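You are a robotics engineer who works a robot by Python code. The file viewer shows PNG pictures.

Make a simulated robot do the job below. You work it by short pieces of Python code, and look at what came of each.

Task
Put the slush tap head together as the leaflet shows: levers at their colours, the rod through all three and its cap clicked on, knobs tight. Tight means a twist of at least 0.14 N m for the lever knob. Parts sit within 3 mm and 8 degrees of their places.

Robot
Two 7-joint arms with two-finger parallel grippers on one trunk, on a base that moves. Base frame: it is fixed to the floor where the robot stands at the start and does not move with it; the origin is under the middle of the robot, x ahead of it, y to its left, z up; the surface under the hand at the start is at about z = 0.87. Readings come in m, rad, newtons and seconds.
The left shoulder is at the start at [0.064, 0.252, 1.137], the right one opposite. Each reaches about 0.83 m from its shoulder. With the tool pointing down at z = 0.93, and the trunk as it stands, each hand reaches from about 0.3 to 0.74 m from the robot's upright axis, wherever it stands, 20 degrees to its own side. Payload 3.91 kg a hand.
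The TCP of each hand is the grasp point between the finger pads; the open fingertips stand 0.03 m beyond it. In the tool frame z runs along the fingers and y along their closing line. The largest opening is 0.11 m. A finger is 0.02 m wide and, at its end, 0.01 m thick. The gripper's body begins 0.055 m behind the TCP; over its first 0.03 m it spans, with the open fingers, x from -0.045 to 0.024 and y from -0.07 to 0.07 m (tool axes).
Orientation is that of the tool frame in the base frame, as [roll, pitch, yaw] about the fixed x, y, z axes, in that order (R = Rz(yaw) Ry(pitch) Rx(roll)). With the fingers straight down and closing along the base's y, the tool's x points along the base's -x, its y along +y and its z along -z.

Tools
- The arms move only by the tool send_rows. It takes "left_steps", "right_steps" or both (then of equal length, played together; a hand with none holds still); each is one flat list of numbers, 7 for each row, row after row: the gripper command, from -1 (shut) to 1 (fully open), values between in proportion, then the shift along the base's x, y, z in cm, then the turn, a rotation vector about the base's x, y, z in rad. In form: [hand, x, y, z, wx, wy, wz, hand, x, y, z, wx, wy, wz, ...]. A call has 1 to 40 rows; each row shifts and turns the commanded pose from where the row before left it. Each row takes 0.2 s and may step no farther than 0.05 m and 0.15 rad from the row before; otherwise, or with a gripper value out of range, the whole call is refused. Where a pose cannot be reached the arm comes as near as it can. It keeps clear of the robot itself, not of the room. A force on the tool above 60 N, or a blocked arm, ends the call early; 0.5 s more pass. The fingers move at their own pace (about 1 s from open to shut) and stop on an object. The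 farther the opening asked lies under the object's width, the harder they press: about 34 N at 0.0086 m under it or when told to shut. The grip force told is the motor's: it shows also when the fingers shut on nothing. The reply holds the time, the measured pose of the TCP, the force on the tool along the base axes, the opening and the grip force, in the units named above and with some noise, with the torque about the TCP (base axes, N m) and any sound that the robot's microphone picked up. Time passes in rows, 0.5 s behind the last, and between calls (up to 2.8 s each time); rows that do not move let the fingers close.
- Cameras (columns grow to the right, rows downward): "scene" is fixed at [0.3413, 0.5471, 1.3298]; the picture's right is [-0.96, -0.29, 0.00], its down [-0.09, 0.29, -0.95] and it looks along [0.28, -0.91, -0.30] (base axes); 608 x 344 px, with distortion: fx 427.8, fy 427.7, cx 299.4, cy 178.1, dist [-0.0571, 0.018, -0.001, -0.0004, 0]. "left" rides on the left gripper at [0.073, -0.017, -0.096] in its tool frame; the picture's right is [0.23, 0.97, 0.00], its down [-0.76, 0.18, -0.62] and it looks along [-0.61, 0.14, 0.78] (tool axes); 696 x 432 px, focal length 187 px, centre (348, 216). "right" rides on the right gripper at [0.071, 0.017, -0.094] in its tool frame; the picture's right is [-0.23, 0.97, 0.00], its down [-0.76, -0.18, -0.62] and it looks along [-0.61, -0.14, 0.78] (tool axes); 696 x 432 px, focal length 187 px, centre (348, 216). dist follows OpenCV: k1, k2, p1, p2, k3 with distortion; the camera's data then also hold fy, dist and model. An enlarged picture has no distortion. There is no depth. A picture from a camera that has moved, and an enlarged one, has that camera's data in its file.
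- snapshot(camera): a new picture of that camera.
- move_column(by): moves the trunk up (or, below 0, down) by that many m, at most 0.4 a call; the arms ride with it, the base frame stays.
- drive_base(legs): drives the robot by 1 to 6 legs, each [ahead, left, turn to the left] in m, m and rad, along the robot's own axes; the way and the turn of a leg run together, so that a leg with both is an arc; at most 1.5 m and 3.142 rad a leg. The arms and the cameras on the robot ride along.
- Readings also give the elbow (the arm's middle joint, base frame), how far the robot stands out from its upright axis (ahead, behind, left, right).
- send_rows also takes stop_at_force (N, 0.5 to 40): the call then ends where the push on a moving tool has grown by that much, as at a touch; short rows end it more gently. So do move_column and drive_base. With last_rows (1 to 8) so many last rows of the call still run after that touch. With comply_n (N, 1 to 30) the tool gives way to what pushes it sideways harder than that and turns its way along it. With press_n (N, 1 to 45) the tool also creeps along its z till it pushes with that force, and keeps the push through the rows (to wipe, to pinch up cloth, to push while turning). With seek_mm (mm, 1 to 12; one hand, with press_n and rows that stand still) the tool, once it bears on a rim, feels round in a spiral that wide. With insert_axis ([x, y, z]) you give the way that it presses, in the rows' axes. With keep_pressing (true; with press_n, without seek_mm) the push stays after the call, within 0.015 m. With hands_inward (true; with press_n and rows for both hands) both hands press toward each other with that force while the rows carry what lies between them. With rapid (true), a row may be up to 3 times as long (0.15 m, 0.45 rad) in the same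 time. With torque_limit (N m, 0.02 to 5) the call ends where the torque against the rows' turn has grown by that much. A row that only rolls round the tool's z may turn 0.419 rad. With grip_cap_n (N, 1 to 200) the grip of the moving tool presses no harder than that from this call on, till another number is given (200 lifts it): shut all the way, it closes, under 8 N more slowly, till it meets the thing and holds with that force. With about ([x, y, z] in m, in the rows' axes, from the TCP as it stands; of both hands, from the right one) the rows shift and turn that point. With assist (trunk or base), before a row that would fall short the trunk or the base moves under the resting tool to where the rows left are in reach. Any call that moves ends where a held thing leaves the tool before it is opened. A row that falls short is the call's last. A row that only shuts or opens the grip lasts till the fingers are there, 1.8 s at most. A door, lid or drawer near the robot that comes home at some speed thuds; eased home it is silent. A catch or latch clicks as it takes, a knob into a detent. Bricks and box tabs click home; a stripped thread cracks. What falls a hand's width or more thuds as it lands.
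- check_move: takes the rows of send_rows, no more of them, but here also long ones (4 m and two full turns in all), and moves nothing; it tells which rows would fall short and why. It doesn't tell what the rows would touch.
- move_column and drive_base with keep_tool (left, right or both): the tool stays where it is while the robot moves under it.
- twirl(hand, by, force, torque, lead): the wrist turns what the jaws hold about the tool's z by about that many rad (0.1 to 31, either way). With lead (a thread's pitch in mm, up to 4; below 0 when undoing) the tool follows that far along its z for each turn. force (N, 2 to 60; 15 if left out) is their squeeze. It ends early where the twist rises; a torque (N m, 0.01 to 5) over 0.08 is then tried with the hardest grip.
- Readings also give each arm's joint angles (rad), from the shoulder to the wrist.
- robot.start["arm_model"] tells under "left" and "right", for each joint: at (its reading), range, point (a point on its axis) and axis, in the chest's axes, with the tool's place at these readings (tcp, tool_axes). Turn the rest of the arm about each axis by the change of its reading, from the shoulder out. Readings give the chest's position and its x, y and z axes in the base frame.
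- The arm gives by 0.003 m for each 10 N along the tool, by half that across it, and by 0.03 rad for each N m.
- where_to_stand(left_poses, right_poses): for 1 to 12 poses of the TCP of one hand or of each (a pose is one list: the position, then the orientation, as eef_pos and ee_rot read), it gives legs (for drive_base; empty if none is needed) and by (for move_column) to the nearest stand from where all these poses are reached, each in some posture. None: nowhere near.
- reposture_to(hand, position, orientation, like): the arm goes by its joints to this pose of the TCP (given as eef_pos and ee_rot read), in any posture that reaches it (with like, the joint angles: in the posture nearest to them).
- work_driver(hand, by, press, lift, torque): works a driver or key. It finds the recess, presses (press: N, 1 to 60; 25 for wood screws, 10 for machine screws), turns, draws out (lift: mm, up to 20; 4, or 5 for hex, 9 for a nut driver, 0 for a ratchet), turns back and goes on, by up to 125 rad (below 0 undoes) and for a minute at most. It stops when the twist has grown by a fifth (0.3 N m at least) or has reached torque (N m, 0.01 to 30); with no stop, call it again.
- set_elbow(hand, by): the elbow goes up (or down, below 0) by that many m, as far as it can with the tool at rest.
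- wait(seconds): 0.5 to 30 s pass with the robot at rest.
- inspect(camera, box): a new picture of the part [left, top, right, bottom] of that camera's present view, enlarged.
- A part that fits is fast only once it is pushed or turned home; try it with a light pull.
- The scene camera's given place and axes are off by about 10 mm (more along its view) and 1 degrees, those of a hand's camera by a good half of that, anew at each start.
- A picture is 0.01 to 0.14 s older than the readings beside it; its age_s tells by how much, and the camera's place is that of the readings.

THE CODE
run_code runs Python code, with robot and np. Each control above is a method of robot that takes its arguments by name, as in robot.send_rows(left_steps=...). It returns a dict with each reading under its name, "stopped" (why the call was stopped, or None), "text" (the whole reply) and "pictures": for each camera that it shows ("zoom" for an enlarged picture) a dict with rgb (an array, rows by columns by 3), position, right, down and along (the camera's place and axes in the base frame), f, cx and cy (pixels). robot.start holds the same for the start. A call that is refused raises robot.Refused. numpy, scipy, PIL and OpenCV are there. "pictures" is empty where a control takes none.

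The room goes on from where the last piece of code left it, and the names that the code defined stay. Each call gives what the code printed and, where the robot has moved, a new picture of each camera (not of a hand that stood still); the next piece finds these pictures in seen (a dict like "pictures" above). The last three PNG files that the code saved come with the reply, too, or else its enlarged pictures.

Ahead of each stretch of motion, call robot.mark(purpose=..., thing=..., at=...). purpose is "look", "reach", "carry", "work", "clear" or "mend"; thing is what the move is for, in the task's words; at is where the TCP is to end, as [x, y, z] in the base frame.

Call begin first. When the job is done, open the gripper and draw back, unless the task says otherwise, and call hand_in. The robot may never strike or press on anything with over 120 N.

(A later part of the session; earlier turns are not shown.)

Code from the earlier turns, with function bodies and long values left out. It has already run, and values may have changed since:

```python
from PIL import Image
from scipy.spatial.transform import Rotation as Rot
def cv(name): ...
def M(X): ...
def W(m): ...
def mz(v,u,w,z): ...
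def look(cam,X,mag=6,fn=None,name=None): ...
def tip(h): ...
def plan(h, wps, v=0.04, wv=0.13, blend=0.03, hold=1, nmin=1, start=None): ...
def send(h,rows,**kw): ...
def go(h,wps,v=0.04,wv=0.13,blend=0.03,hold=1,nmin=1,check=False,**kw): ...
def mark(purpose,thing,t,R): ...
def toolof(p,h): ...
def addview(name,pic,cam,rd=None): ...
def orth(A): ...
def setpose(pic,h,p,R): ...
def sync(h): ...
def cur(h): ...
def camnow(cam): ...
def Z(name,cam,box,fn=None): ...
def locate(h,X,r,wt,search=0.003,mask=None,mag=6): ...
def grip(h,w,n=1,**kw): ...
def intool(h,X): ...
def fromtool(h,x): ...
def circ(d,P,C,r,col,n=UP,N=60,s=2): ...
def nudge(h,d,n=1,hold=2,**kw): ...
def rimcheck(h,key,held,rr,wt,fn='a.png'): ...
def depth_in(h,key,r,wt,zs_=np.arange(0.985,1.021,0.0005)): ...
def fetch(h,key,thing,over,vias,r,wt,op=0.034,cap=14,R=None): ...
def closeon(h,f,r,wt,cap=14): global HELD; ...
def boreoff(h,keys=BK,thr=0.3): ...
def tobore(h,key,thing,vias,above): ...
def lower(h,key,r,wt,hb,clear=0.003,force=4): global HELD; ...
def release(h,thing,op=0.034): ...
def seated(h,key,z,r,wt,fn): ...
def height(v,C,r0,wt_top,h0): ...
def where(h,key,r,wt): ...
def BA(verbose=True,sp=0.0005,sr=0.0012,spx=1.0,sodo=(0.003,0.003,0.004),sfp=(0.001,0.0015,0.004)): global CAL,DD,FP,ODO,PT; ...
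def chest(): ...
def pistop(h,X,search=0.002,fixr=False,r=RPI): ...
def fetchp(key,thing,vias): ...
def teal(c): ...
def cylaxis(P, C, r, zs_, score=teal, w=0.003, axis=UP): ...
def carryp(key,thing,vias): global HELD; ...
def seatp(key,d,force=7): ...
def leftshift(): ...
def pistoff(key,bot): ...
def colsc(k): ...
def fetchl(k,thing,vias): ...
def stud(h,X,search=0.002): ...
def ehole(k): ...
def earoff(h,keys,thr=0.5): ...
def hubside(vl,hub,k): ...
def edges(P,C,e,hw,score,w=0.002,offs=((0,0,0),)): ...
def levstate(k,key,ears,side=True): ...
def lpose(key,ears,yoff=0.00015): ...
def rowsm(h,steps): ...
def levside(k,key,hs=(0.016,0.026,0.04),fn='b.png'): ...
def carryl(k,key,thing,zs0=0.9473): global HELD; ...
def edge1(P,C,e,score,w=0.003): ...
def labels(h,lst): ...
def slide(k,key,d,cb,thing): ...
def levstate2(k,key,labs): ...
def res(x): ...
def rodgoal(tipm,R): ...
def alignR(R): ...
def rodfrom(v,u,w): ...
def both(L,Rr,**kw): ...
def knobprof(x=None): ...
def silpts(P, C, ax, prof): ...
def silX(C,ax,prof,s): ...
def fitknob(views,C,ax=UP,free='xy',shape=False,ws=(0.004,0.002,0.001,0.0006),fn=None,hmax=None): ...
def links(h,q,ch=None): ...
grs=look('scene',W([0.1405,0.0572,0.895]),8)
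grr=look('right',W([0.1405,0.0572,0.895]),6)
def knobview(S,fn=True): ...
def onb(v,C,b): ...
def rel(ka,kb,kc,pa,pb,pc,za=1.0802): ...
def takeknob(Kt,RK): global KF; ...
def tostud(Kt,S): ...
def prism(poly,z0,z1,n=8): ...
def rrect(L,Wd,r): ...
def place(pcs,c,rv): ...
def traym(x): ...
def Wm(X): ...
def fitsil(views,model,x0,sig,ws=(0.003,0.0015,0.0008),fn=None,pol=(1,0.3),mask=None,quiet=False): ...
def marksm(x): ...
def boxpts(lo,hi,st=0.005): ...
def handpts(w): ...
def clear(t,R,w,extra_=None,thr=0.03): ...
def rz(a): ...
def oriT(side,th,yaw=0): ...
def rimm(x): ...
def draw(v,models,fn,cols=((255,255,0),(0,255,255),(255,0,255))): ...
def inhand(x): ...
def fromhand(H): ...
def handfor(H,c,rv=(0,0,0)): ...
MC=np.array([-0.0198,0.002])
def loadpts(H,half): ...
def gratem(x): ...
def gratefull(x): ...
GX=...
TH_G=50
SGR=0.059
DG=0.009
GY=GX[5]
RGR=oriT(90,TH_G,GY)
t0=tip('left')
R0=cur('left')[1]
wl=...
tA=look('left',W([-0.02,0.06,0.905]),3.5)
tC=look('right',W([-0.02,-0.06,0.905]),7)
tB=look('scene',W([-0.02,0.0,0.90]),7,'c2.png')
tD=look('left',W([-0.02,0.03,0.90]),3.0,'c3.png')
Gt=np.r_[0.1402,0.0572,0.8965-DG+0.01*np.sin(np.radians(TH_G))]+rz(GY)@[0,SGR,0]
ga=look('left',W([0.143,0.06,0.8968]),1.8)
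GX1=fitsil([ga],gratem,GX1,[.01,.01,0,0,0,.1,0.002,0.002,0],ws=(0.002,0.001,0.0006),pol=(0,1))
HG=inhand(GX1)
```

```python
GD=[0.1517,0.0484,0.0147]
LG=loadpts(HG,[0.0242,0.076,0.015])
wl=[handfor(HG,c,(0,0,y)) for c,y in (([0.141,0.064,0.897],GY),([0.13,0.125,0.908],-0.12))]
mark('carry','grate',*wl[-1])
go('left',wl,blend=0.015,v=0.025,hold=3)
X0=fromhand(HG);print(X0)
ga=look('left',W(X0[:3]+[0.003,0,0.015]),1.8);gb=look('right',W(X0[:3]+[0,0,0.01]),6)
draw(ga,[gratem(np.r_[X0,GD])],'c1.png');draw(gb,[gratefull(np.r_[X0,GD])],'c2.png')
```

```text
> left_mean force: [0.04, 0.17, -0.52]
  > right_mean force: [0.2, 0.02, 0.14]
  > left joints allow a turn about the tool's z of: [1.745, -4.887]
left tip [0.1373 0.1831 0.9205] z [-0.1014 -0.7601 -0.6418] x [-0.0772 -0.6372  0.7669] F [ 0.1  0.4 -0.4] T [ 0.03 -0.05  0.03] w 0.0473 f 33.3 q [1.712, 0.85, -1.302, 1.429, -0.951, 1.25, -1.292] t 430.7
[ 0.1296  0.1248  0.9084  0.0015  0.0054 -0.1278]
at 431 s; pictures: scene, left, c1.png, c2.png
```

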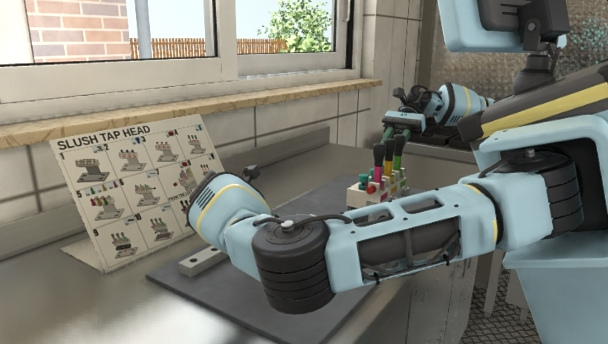

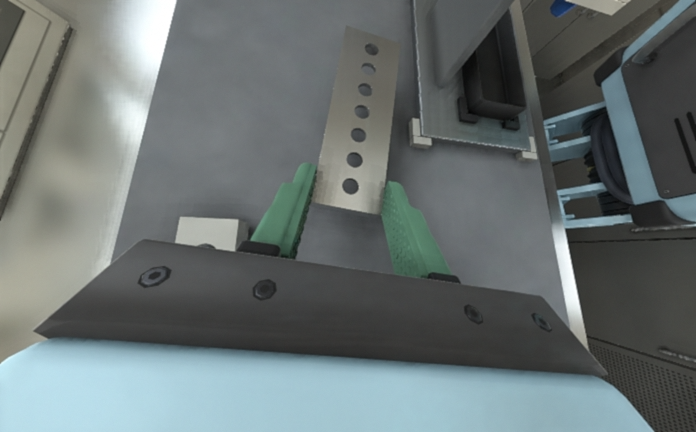

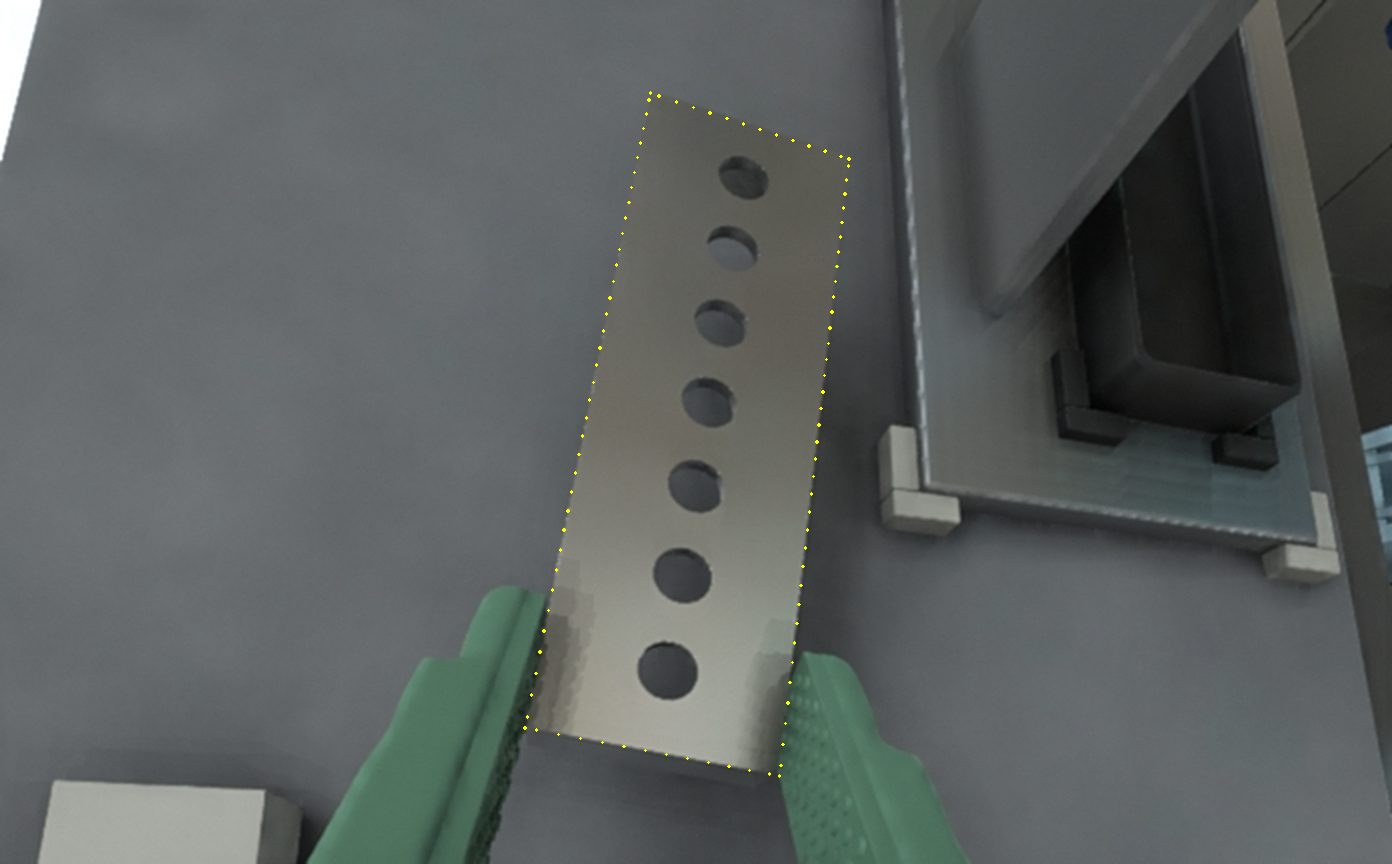

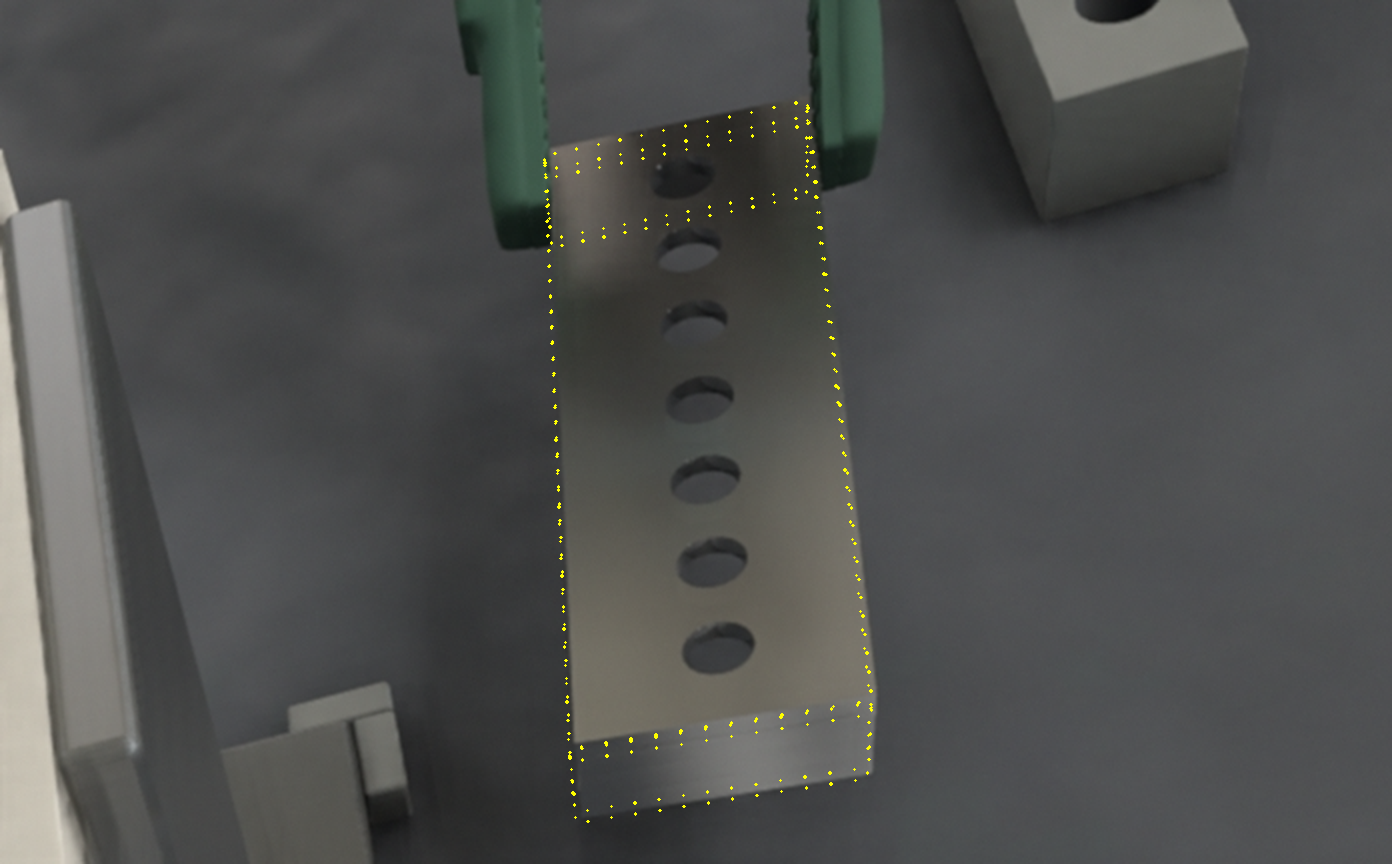

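```python
TR=np.array([-0.0198,0.0016,0.8915,0,0,-0.002,0.1535,0.051,0.0202])
cs=[([0.065,0.168,0.919],-0.05),([-0.0198,0.15,0.922],0),([-0.0198,0.07,0.920],0),([-0.0198,0.0018,0.9165],-0.002)]
wl=[handfor(HG,c,(0,0,y)) for c,y in cs]
rows,_=plan('left',wl,v=0.03,blend=0.02,hold=3)
p,R=cur('left');worst=[]
for rw in rows:
    p=p+rw[1:4]/100;R=Rot.from_rotvec(rw[4:]).as_matrix()@R;worst+=clear(M(p+0.03*R[:,2]),R,0.0473,LG,0.02)
print(sorted(worst)[:6])
c=go('left',wl,check=True,blend=0.02,v=0.03)
assert 'every row' in c['text'] and (not worst or min(worst)[0]>=8)
mark('carry','grate',*wl[-1])
go('left',wl,hold=3,blend=0.02,v=0.03)
X0=fromhand(HG);print(X0)
ta=look('left',W([-0.02,0.072,0.915]),4);tc=look('right',W([-0.02,-0.068,0.915]),9);print(ta,tc)
for v,fn in((ta,'c1.png'),(tc,'c3.png')): draw(v,[gratefull(np.r_[X0,GD]),rimm(TR)],fn)
```

```text
[(16, 'fingers', 'column'), (16, 'fingers', 'column'), (16, 'fingers', 'column'), (16, 'fingers', 'column'), (16, 'fingers', 'nozzle'), (16, 'fingers', 'nozzle')]
14 rows; every row is in reach
  > left_mean force: [0.18, -0.22, -0.96]
  > right_mean force: [0.19, 0.04, 0.05]
  > left joints allow a turn about the tool's z of: [2.443, -3.491]
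left tip [-0.0192  0.0603  0.9285] z [ 0.0072 -0.7691 -0.6391] x [ 0.0003 -0.6391  0.7691] F [ 0.3  0.1 -0.1] T [ 0.08 -0.02  0.  ] w 0.0473 f 33.8 q [1.707, 0.969, -1.426, 2.234, -1.445, 0.763, -0.468] t 434.0
[-0.0189  0.0015  0.9166 -0.0024 -0.0049  0.0056]
v351 v352
at 434 s; pictures: scene, left, c1.png, c3.png
```

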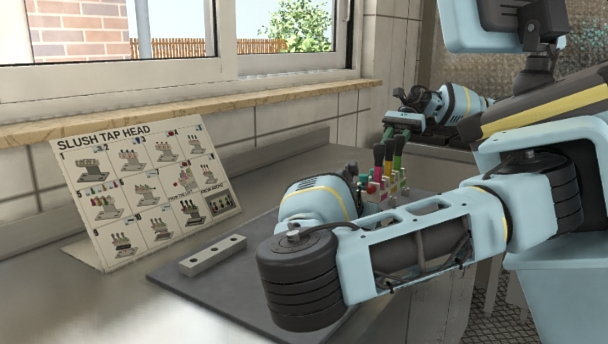

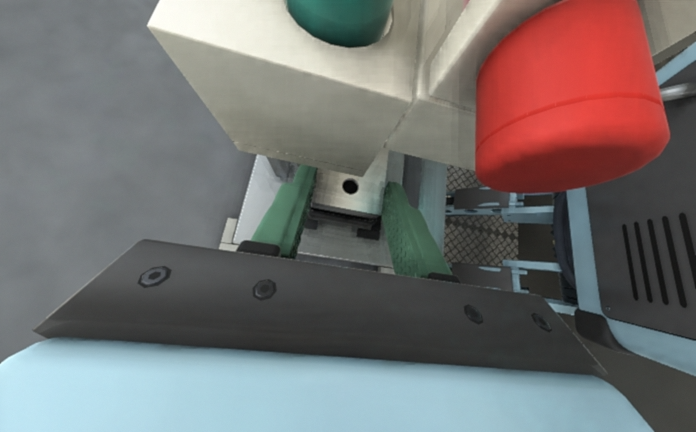

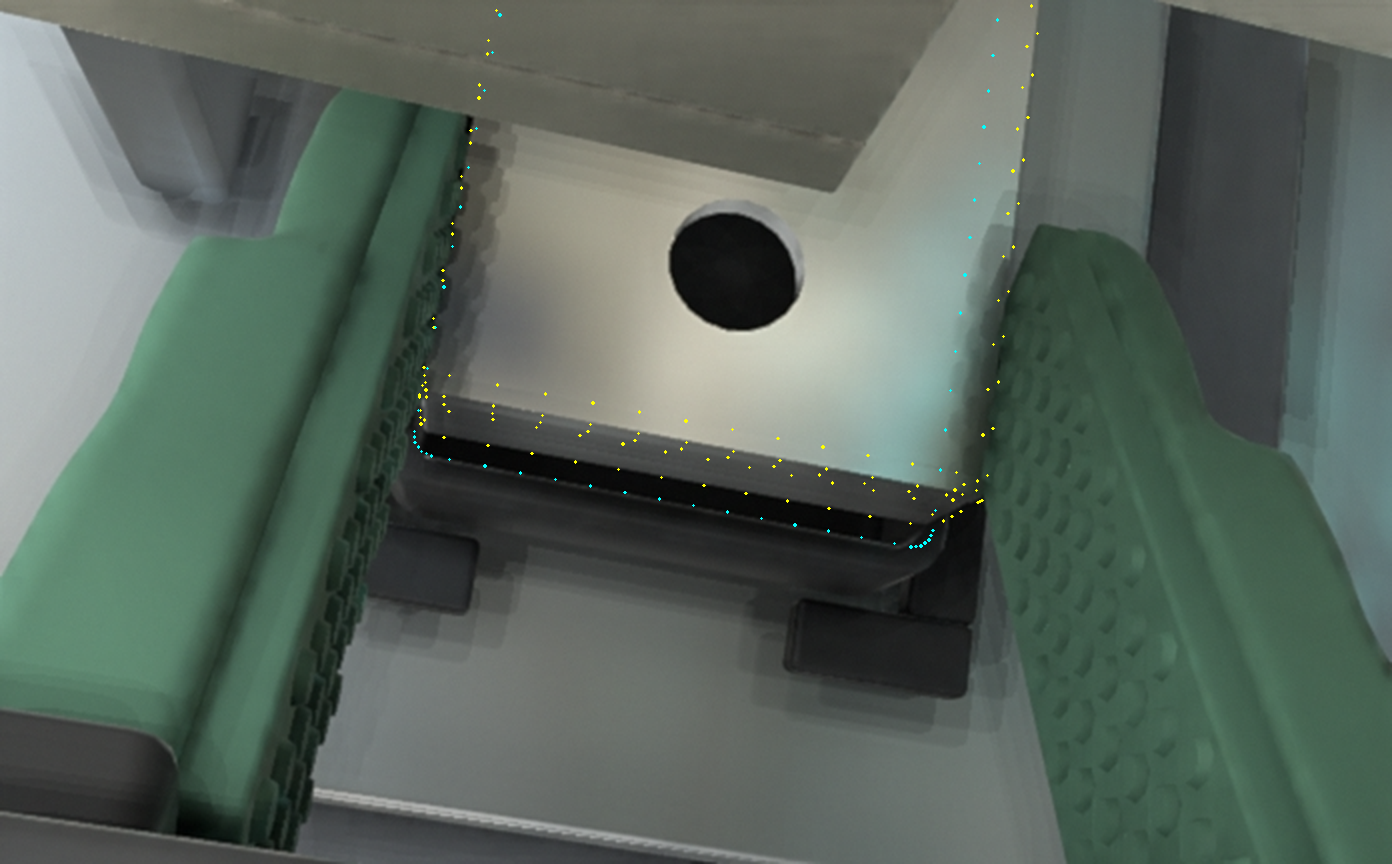

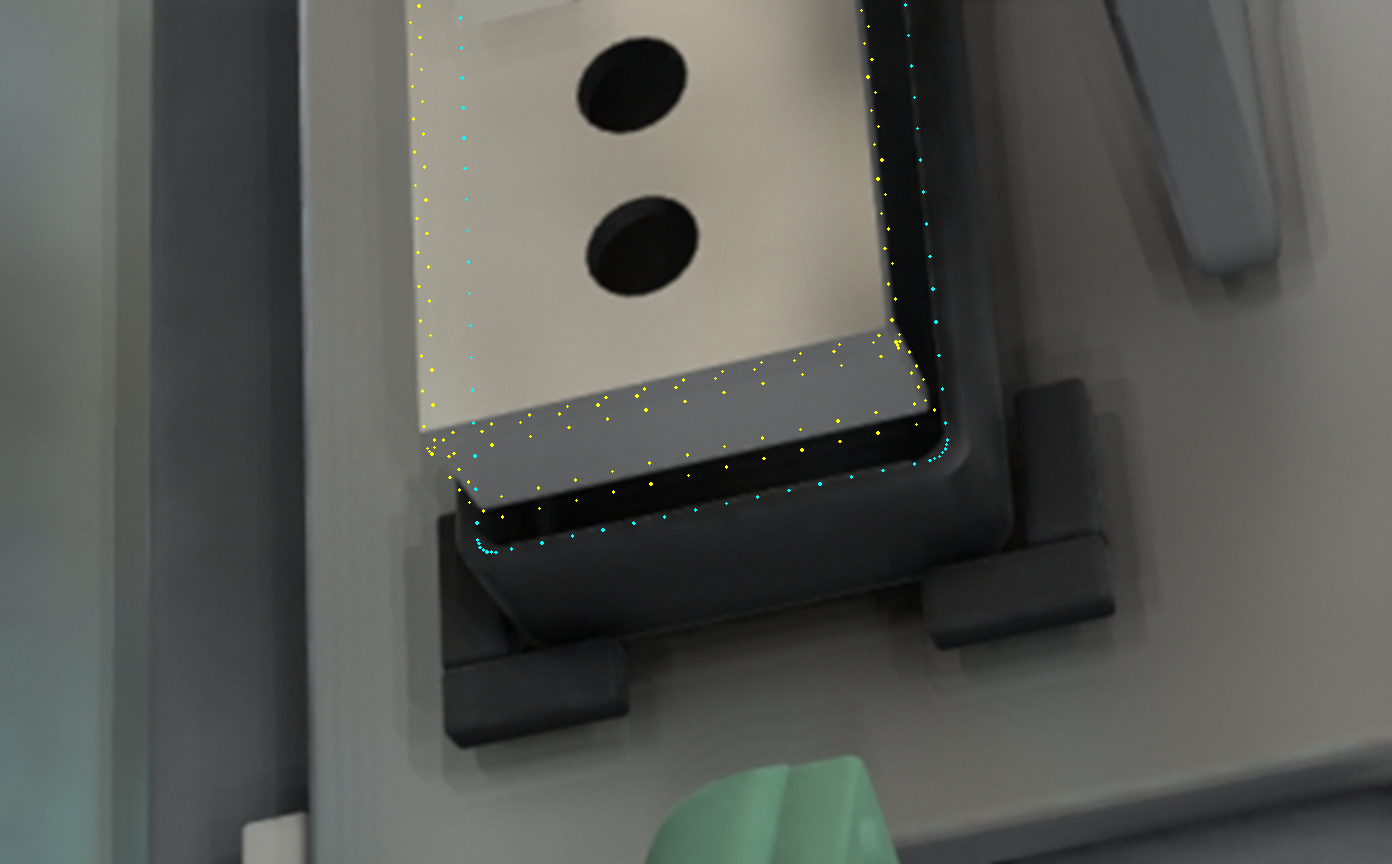

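```python
print('right end: leg',mz(tc,482,510,0.9168),mz(tc,929,409,0.9168),'top',mz(tc,419,432,0.9318),mz(tc,891,324,0.9318))
print('  rim far wall',mz(tc,935,330,0.9117),mz(tc,918,130,0.9117),'near wall',mz(tc,476,530,0.9117),'end',mz(tc,520,545,0.9117),mz(tc,900,463,0.9117))
print('left end: leg',mz(ta,424,430,0.9164),mz(ta,928,524,0.9164),'top',mz(ta,428,394,0.9314),mz(ta,981,495,0.9314))
print('  rim far wall',mz(ta,420,440,0.9117),'near',mz(ta,932,530,0.9117),'end',mz(ta,450,460,0.9117),mz(ta,890,544,0.9117))
for v,fn,b in((tA,'c1.png',0),(tC,'c2.png',0)): draw(v,[rimm(TR)],fn)
z1=look('left',W([-0.02,0.078,0.912]),6);P=cv(z1);im=np.clip((P['rgb'].astype(float)/255)**0.55*300,0,255).astype(np.uint8);Image.fromarray(im).resize((1392,864),Image.LANCZOS).save('c3.png');print(z1)
```

```text
right end: leg [-0.0428 -0.0732  0.9168] [ 0.0051 -0.0726  0.9168] top [-0.0431 -0.0732  0.9318] [ 0.0055 -0.0727  0.9318]
  rim far wall [ 0.0054 -0.0596  0.9117] [ 0.0057 -0.034   0.9117] near wall [-0.0456 -0.0719  0.9117] end [-0.0408 -0.0748  0.9117] [ 0.0004 -0.0747  0.9117]
left end: leg [0.0047 0.0771 0.9164] [-0.0432  0.0769  0.9164] top [0.0041 0.0775 0.9314] [-0.0431  0.0771  0.9314]
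  rim far wall [0.0052 0.077  0.9117] near [-0.045   0.0763  0.9117] end [0.0021 0.0784 0.9117] [-0.041   0.0785  0.9117]
v353
at 434 s; pictures: c1.png, c2.png, c3.png
```

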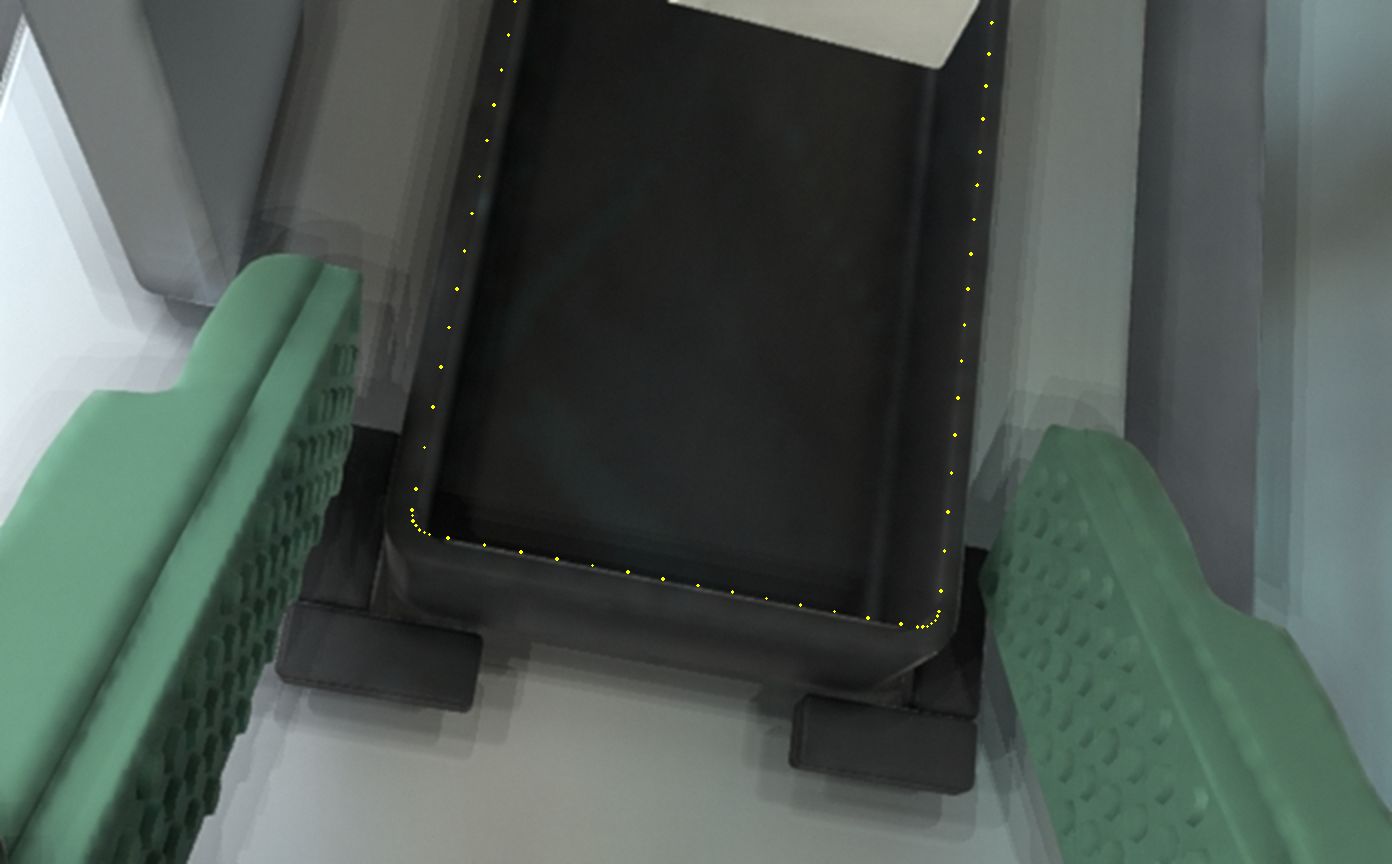

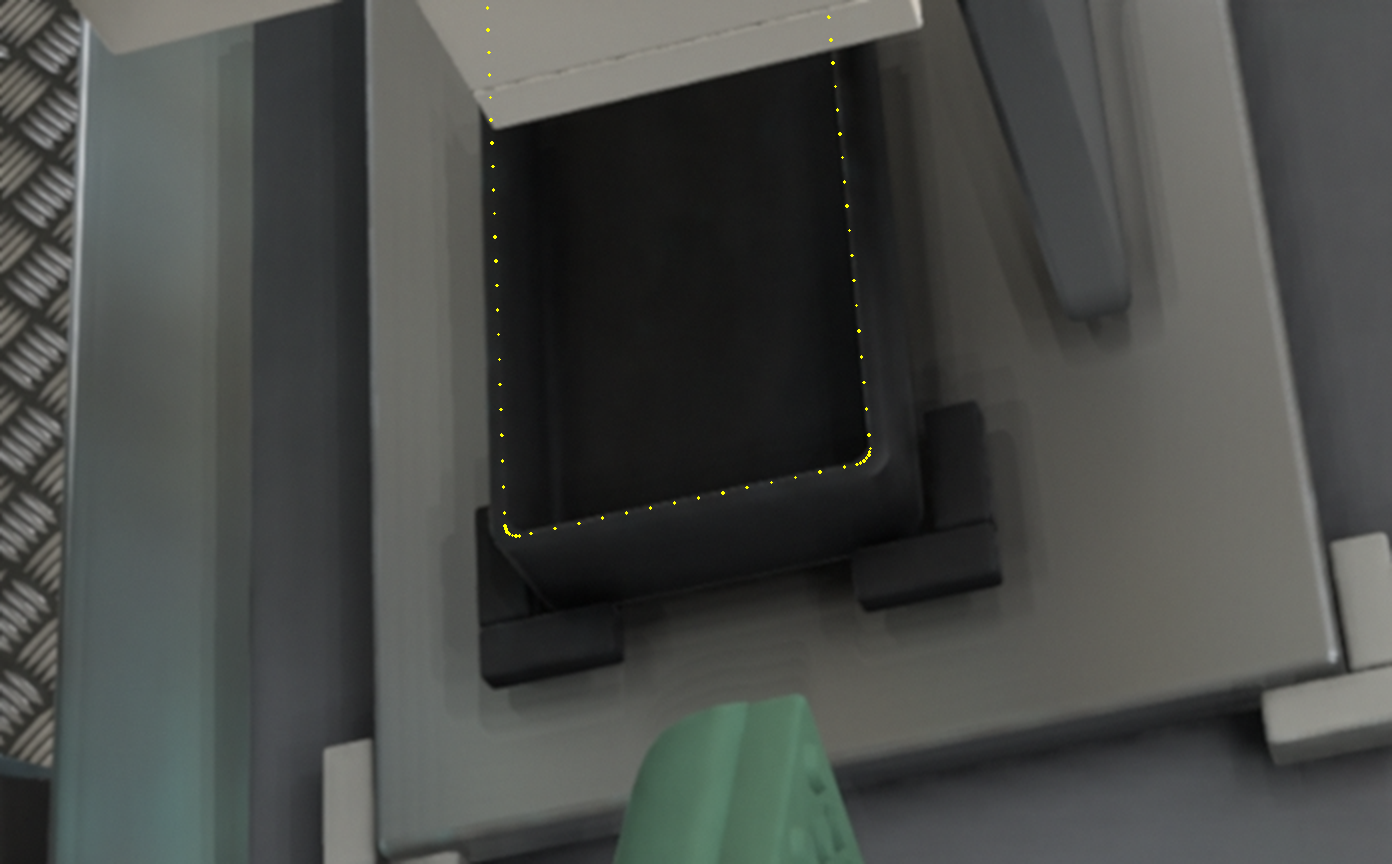

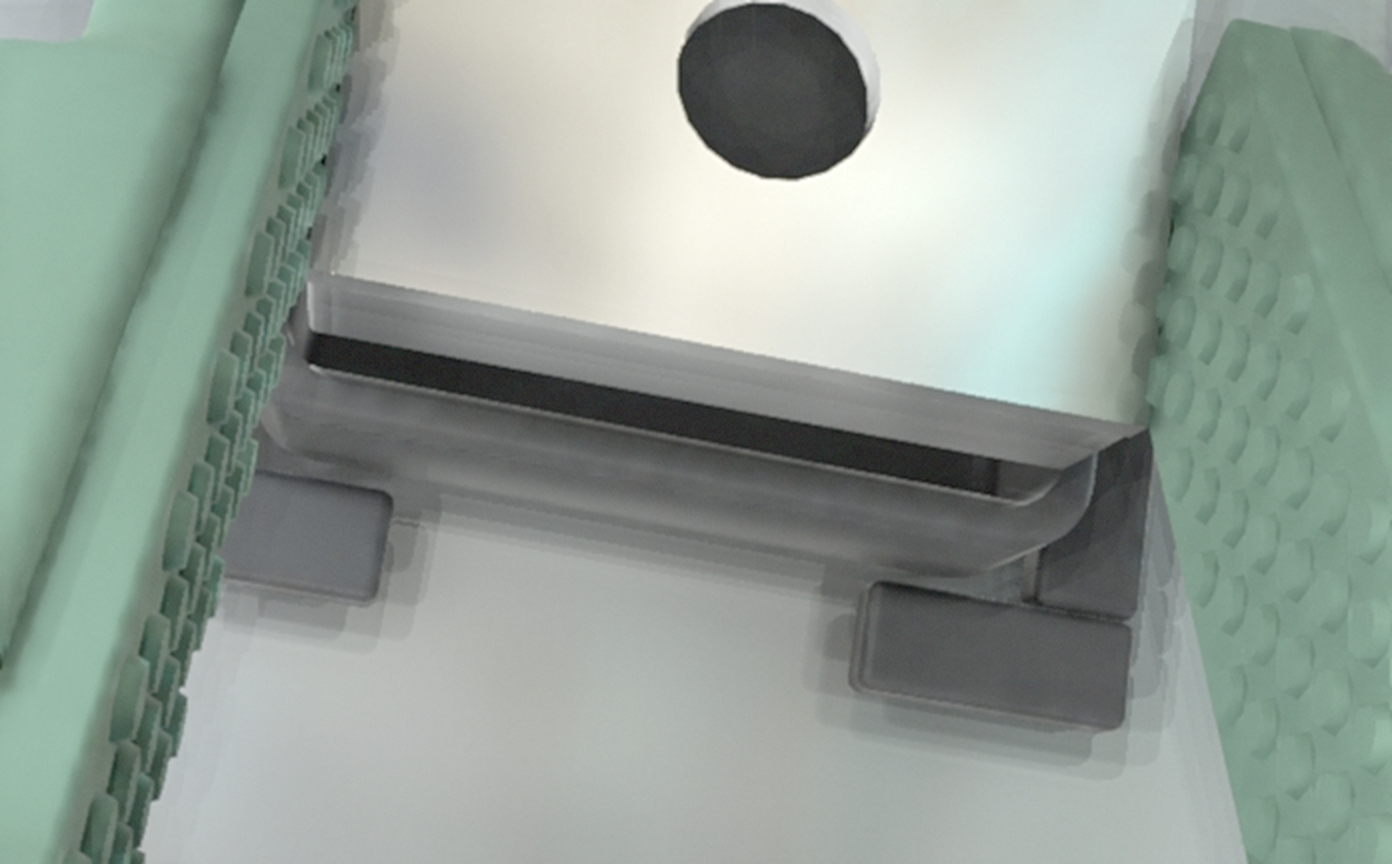

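```python
mark('carry','grate',tip('left')+[-0.001,0,-0.0035],cur('left')[1])
rows=np.array(rowsm('left',[(-0.45,-0.1,-1.7),(-0.45,-0.1,-1.6)]+[(0,0,0)]*3));rows[:2,6]=-0.001
r=send('left',rows,stop_at_force=3)
X0=fromhand(HG);print(X0)
ta=look('left',W([-0.02,0.076,0.912]),6);tc=look('right',W([-0.02,-0.072,0.914]),14);print(ta,tc)
def bright(v,fn,g=0.6):
    P=cv(v);Image.fromarray(np.clip((P['rgb'].astype(float)/255)**g*280,0,255).astype(np.uint8)).resize((P['rgb'].shape[1]*2,P['rgb'].shape[0]*2),Image.LANCZOS).save(fn)
bright(ta,'c1.png');bright(tc,'c2.png')
```

```text
> left_mean force: [0.16, 0.26, -0.9]
  > right_mean force: [-0.16, -0.06, -0.19]
  > left joints allow a turn about the tool's z of: [2.443, -3.491]
left tip [-0.0205  0.0592  0.9257] z [ 0.0047 -0.7681 -0.6403] x [-0.0002 -0.6404  0.7681] F [ 0.1  0.4 -1.4] T [0.07 0.04 0.  ] w 0.0473 f 34.3 q [1.7, 0.965, -1.431, 2.234, -1.456, 0.757, -0.466] t 435.2
[-0.0204  0.0004  0.9137 -0.0008 -0.0037  0.0034]
v354 v355
at 435 s; pictures: scene, left, c1.png, c2.png
```

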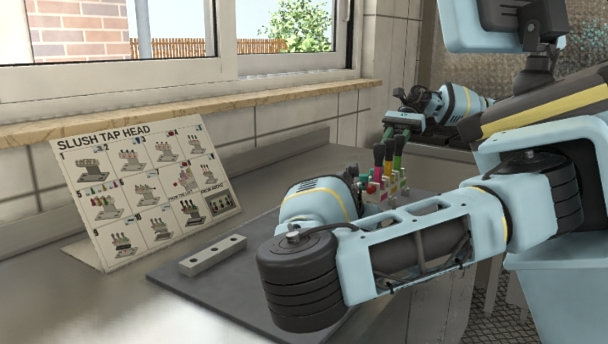

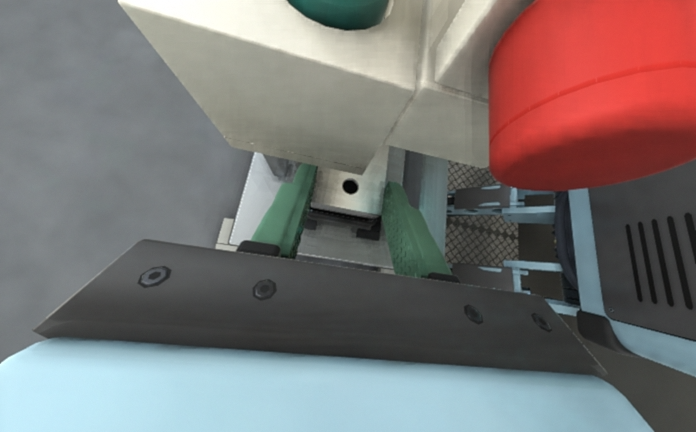

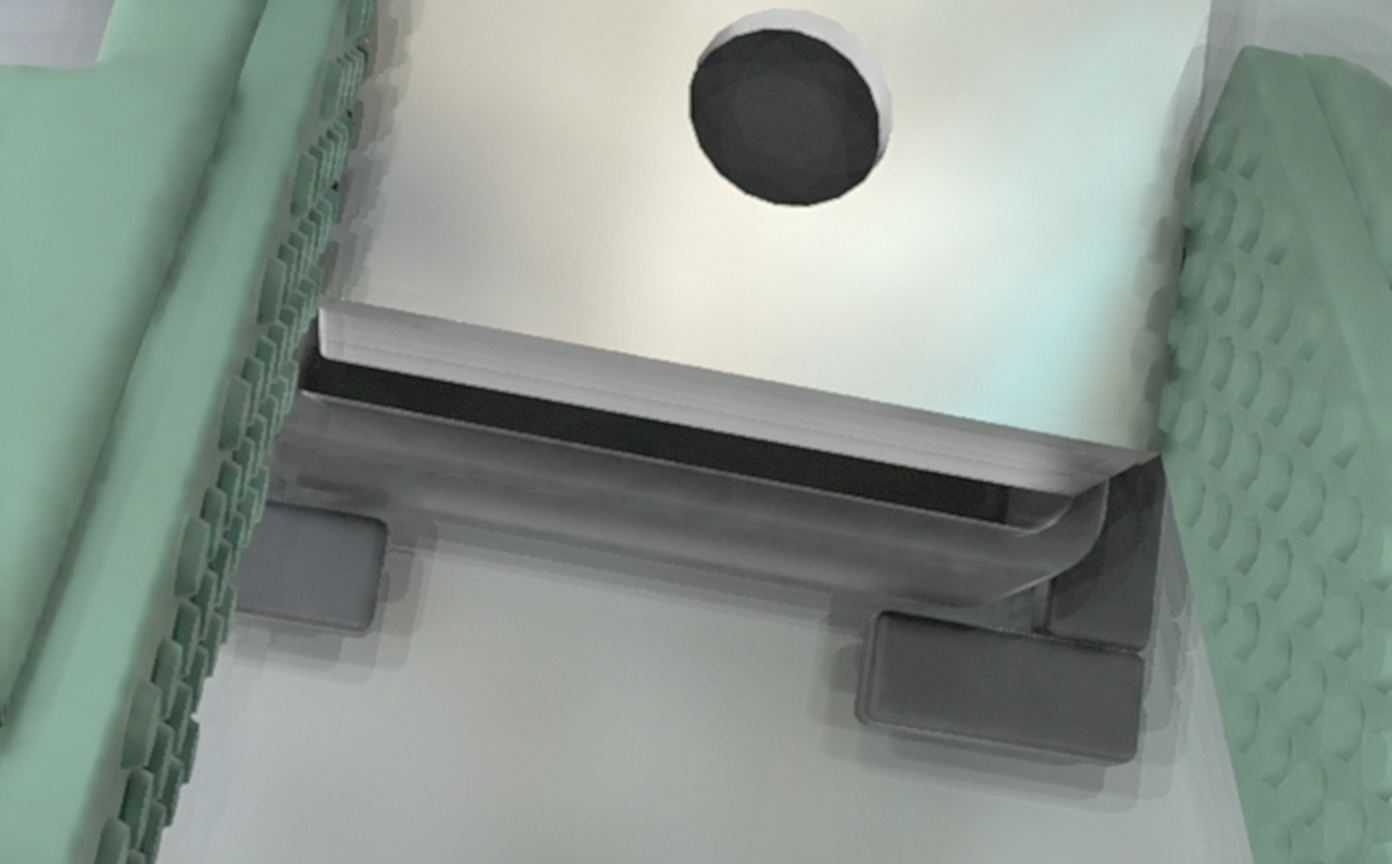

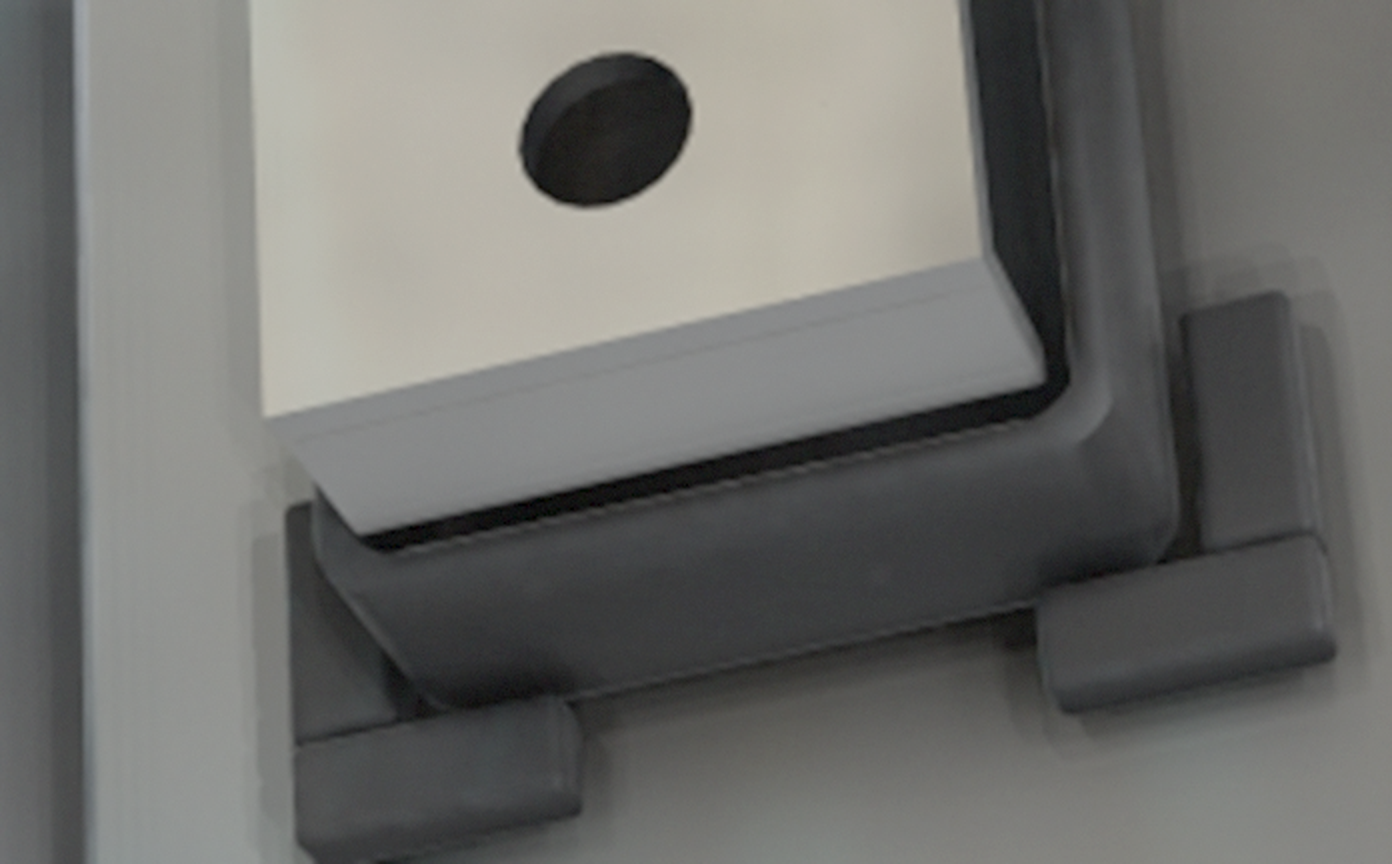

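```python
print('right end: leg',mz(tc,360,535,0.9138),mz(tc,1045,381,0.9138))
print('  rim far wall',mz(tc,1066,300,0.9117),'end',mz(tc,420,547,0.9117),mz(tc,1000,422,0.9117))
print('left end: leg',mz(ta,320,357,0.9136),mz(ta,1071,495,0.9136))
print('  rim far wall',mz(ta,300,385,0.9117),'near',mz(ta,1070,500,0.9117),'end',mz(ta,330,396,0.9117),mz(ta,1000,526,0.9117))
```

```text
right end: leg [-0.0437 -0.0743  0.9138] [ 0.0039 -0.0737  0.9138]
  rim far wall [ 0.0054 -0.0663  0.9117] end [-0.0404 -0.0747  0.9117] [ 0.0001 -0.0747  0.9117]
left end: leg [0.0035 0.0761 0.9136] [-0.0441  0.0759  0.9136]
  rim far wall [0.0044 0.0776 0.9117] near [-0.0446  0.0758  0.9117] end [0.0025 0.0779 0.9117] [-0.0403  0.0783  0.9117]
at 435 s; pictures: none, as the robot has not moved
```

```python
mark('carry','grate',tip('left')+[0,0.0006,-0.008],cur('left')[1])
r=send('left',rowsm('left',[(0,0.55,-0.6),(0,0,-1),(0,0,-1.2),(0,0,-1.2)]+[(0,0,-1.1)]*6+[(0,0,0)]*2),stop_at_force=2.2)
X0=fromhand(HG);print(X0,r['stopped'])
ta=look('left',W([-0.02,0.072,0.912]),5);tc=look('right',W([-0.02,-0.070,0.912]),12);print(ta,tc)
bright(ta,'c1.png');bright(tc,'c2.png')
```

```text
> left joints allow a turn about the tool's z of: [2.443, -3.491]
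  > stopped in row 8 (left hand): the force on the tool changed by as much as was asked; the commanded pose now lies on the row's line, as far along as the tool got
left tip [-0.0211  0.0608  0.919 ] z [ 0.0047 -0.7691 -0.6392] x [-0.     -0.6392  0.7691] F [ 0.3 -0.5  0.5] T [0.04 0.03 0.  ] w 0.0473 f 33.7 q [1.686, 0.969, -1.435, 2.229, -1.459, 0.75, -0.482] t 437.2
[-0.021   0.0019  0.9071 -0.0023 -0.0035  0.0035] stopped in row 8 (left hand): the force on the tool changed by as much as was asked; the commanded pose now lies on the row's line, as far along as the tool got
v356 v357
at 437 s; pictures: scene, left, c1.png, c2.png
```

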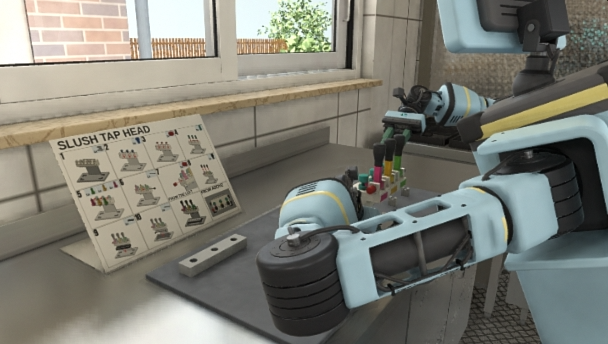

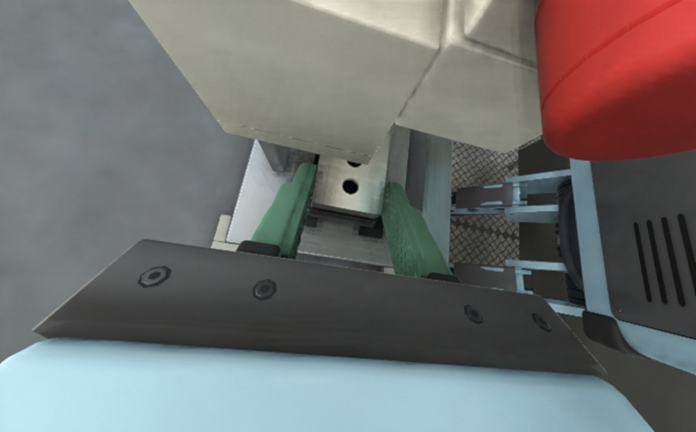

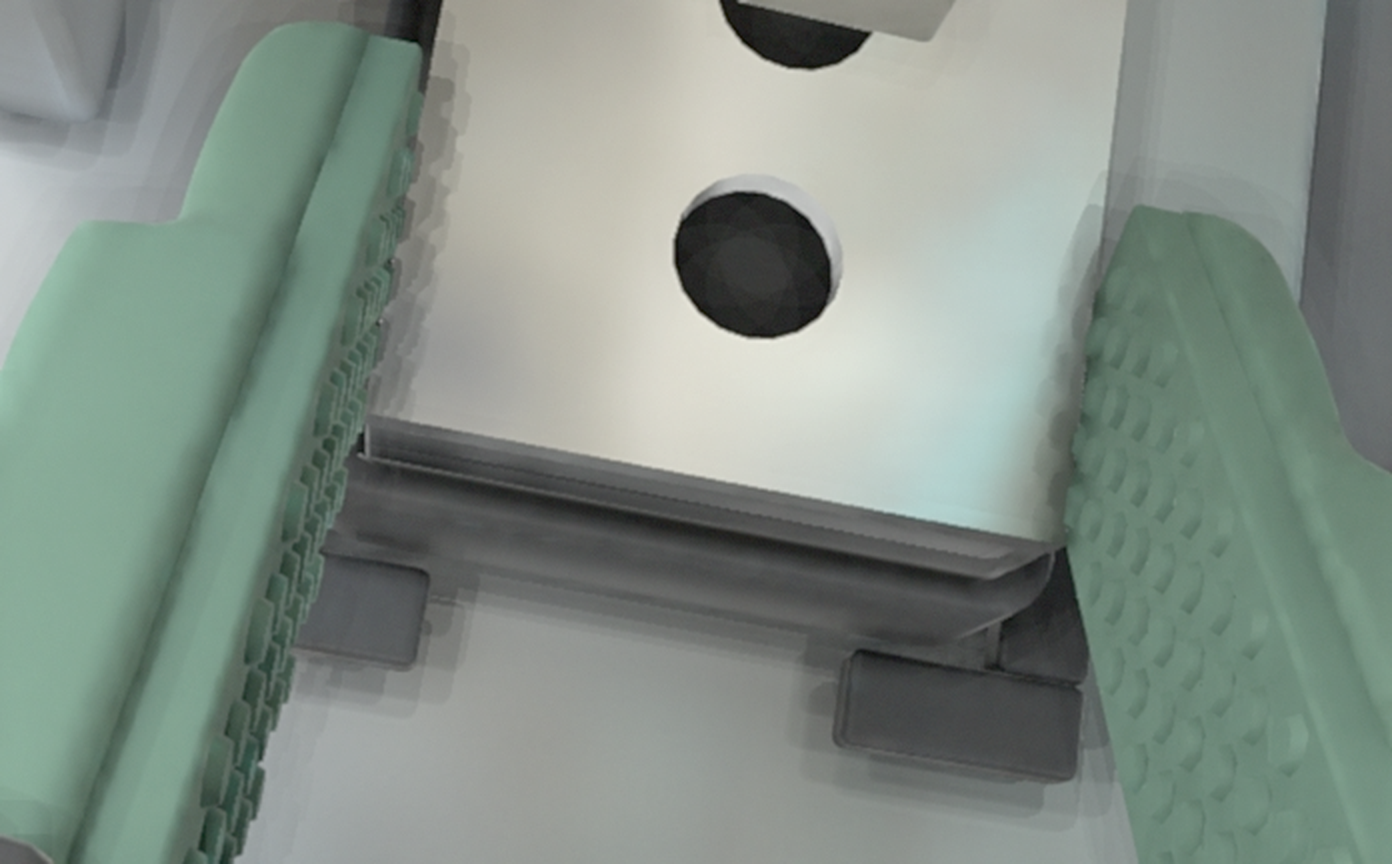

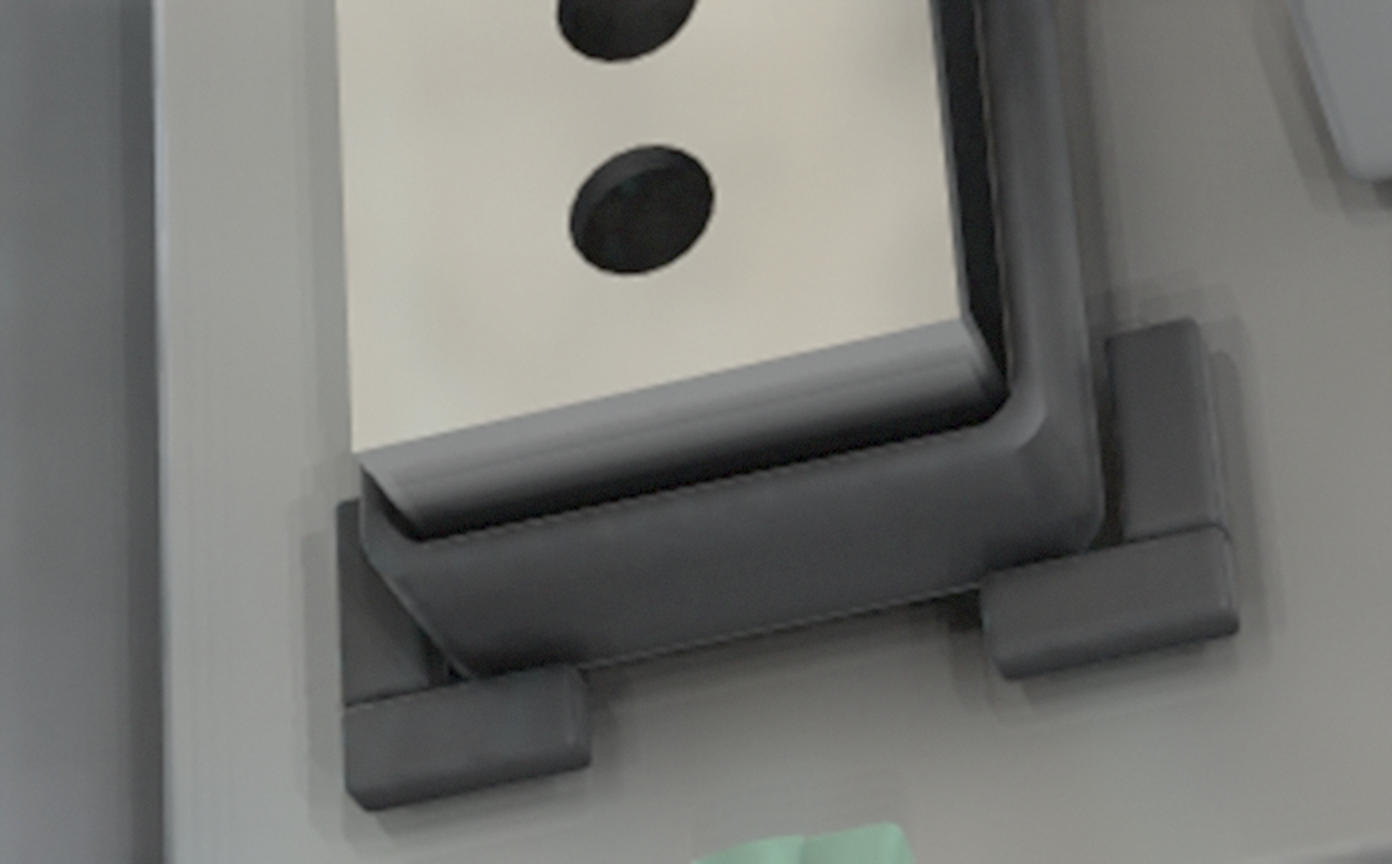

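```python
release('left','grate',0.056)
ta=look('left',W([-0.02,0.065,0.912]),4);tc=look('right',W([-0.02,-0.060,0.91]),8);print(ta,tc)
bright(ta,'c1.png');bright(tc,'c2.png')
```

```text
> left_mean force: [0.09, 0.19, 0.18]
  > right_mean force: [0.38, -0.05, 0.02]
  > left joints allow a turn about the tool's z of: [2.443, -3.491]
left tip [-0.0212  0.0608  0.919 ] z [ 0.0047 -0.769  -0.6393] x [-0.0001 -0.6393  0.769 ] F [ 0.5 -0.4 -0.2] T [-0.02  0.    0.03] w 0.0564 f 0.0 q [1.686, 0.969, -1.435, 2.229, -1.461, 0.75, -0.48] t 437.8
v358 v359
at 438 s; pictures: scene, left, c1.png, c2.png
```

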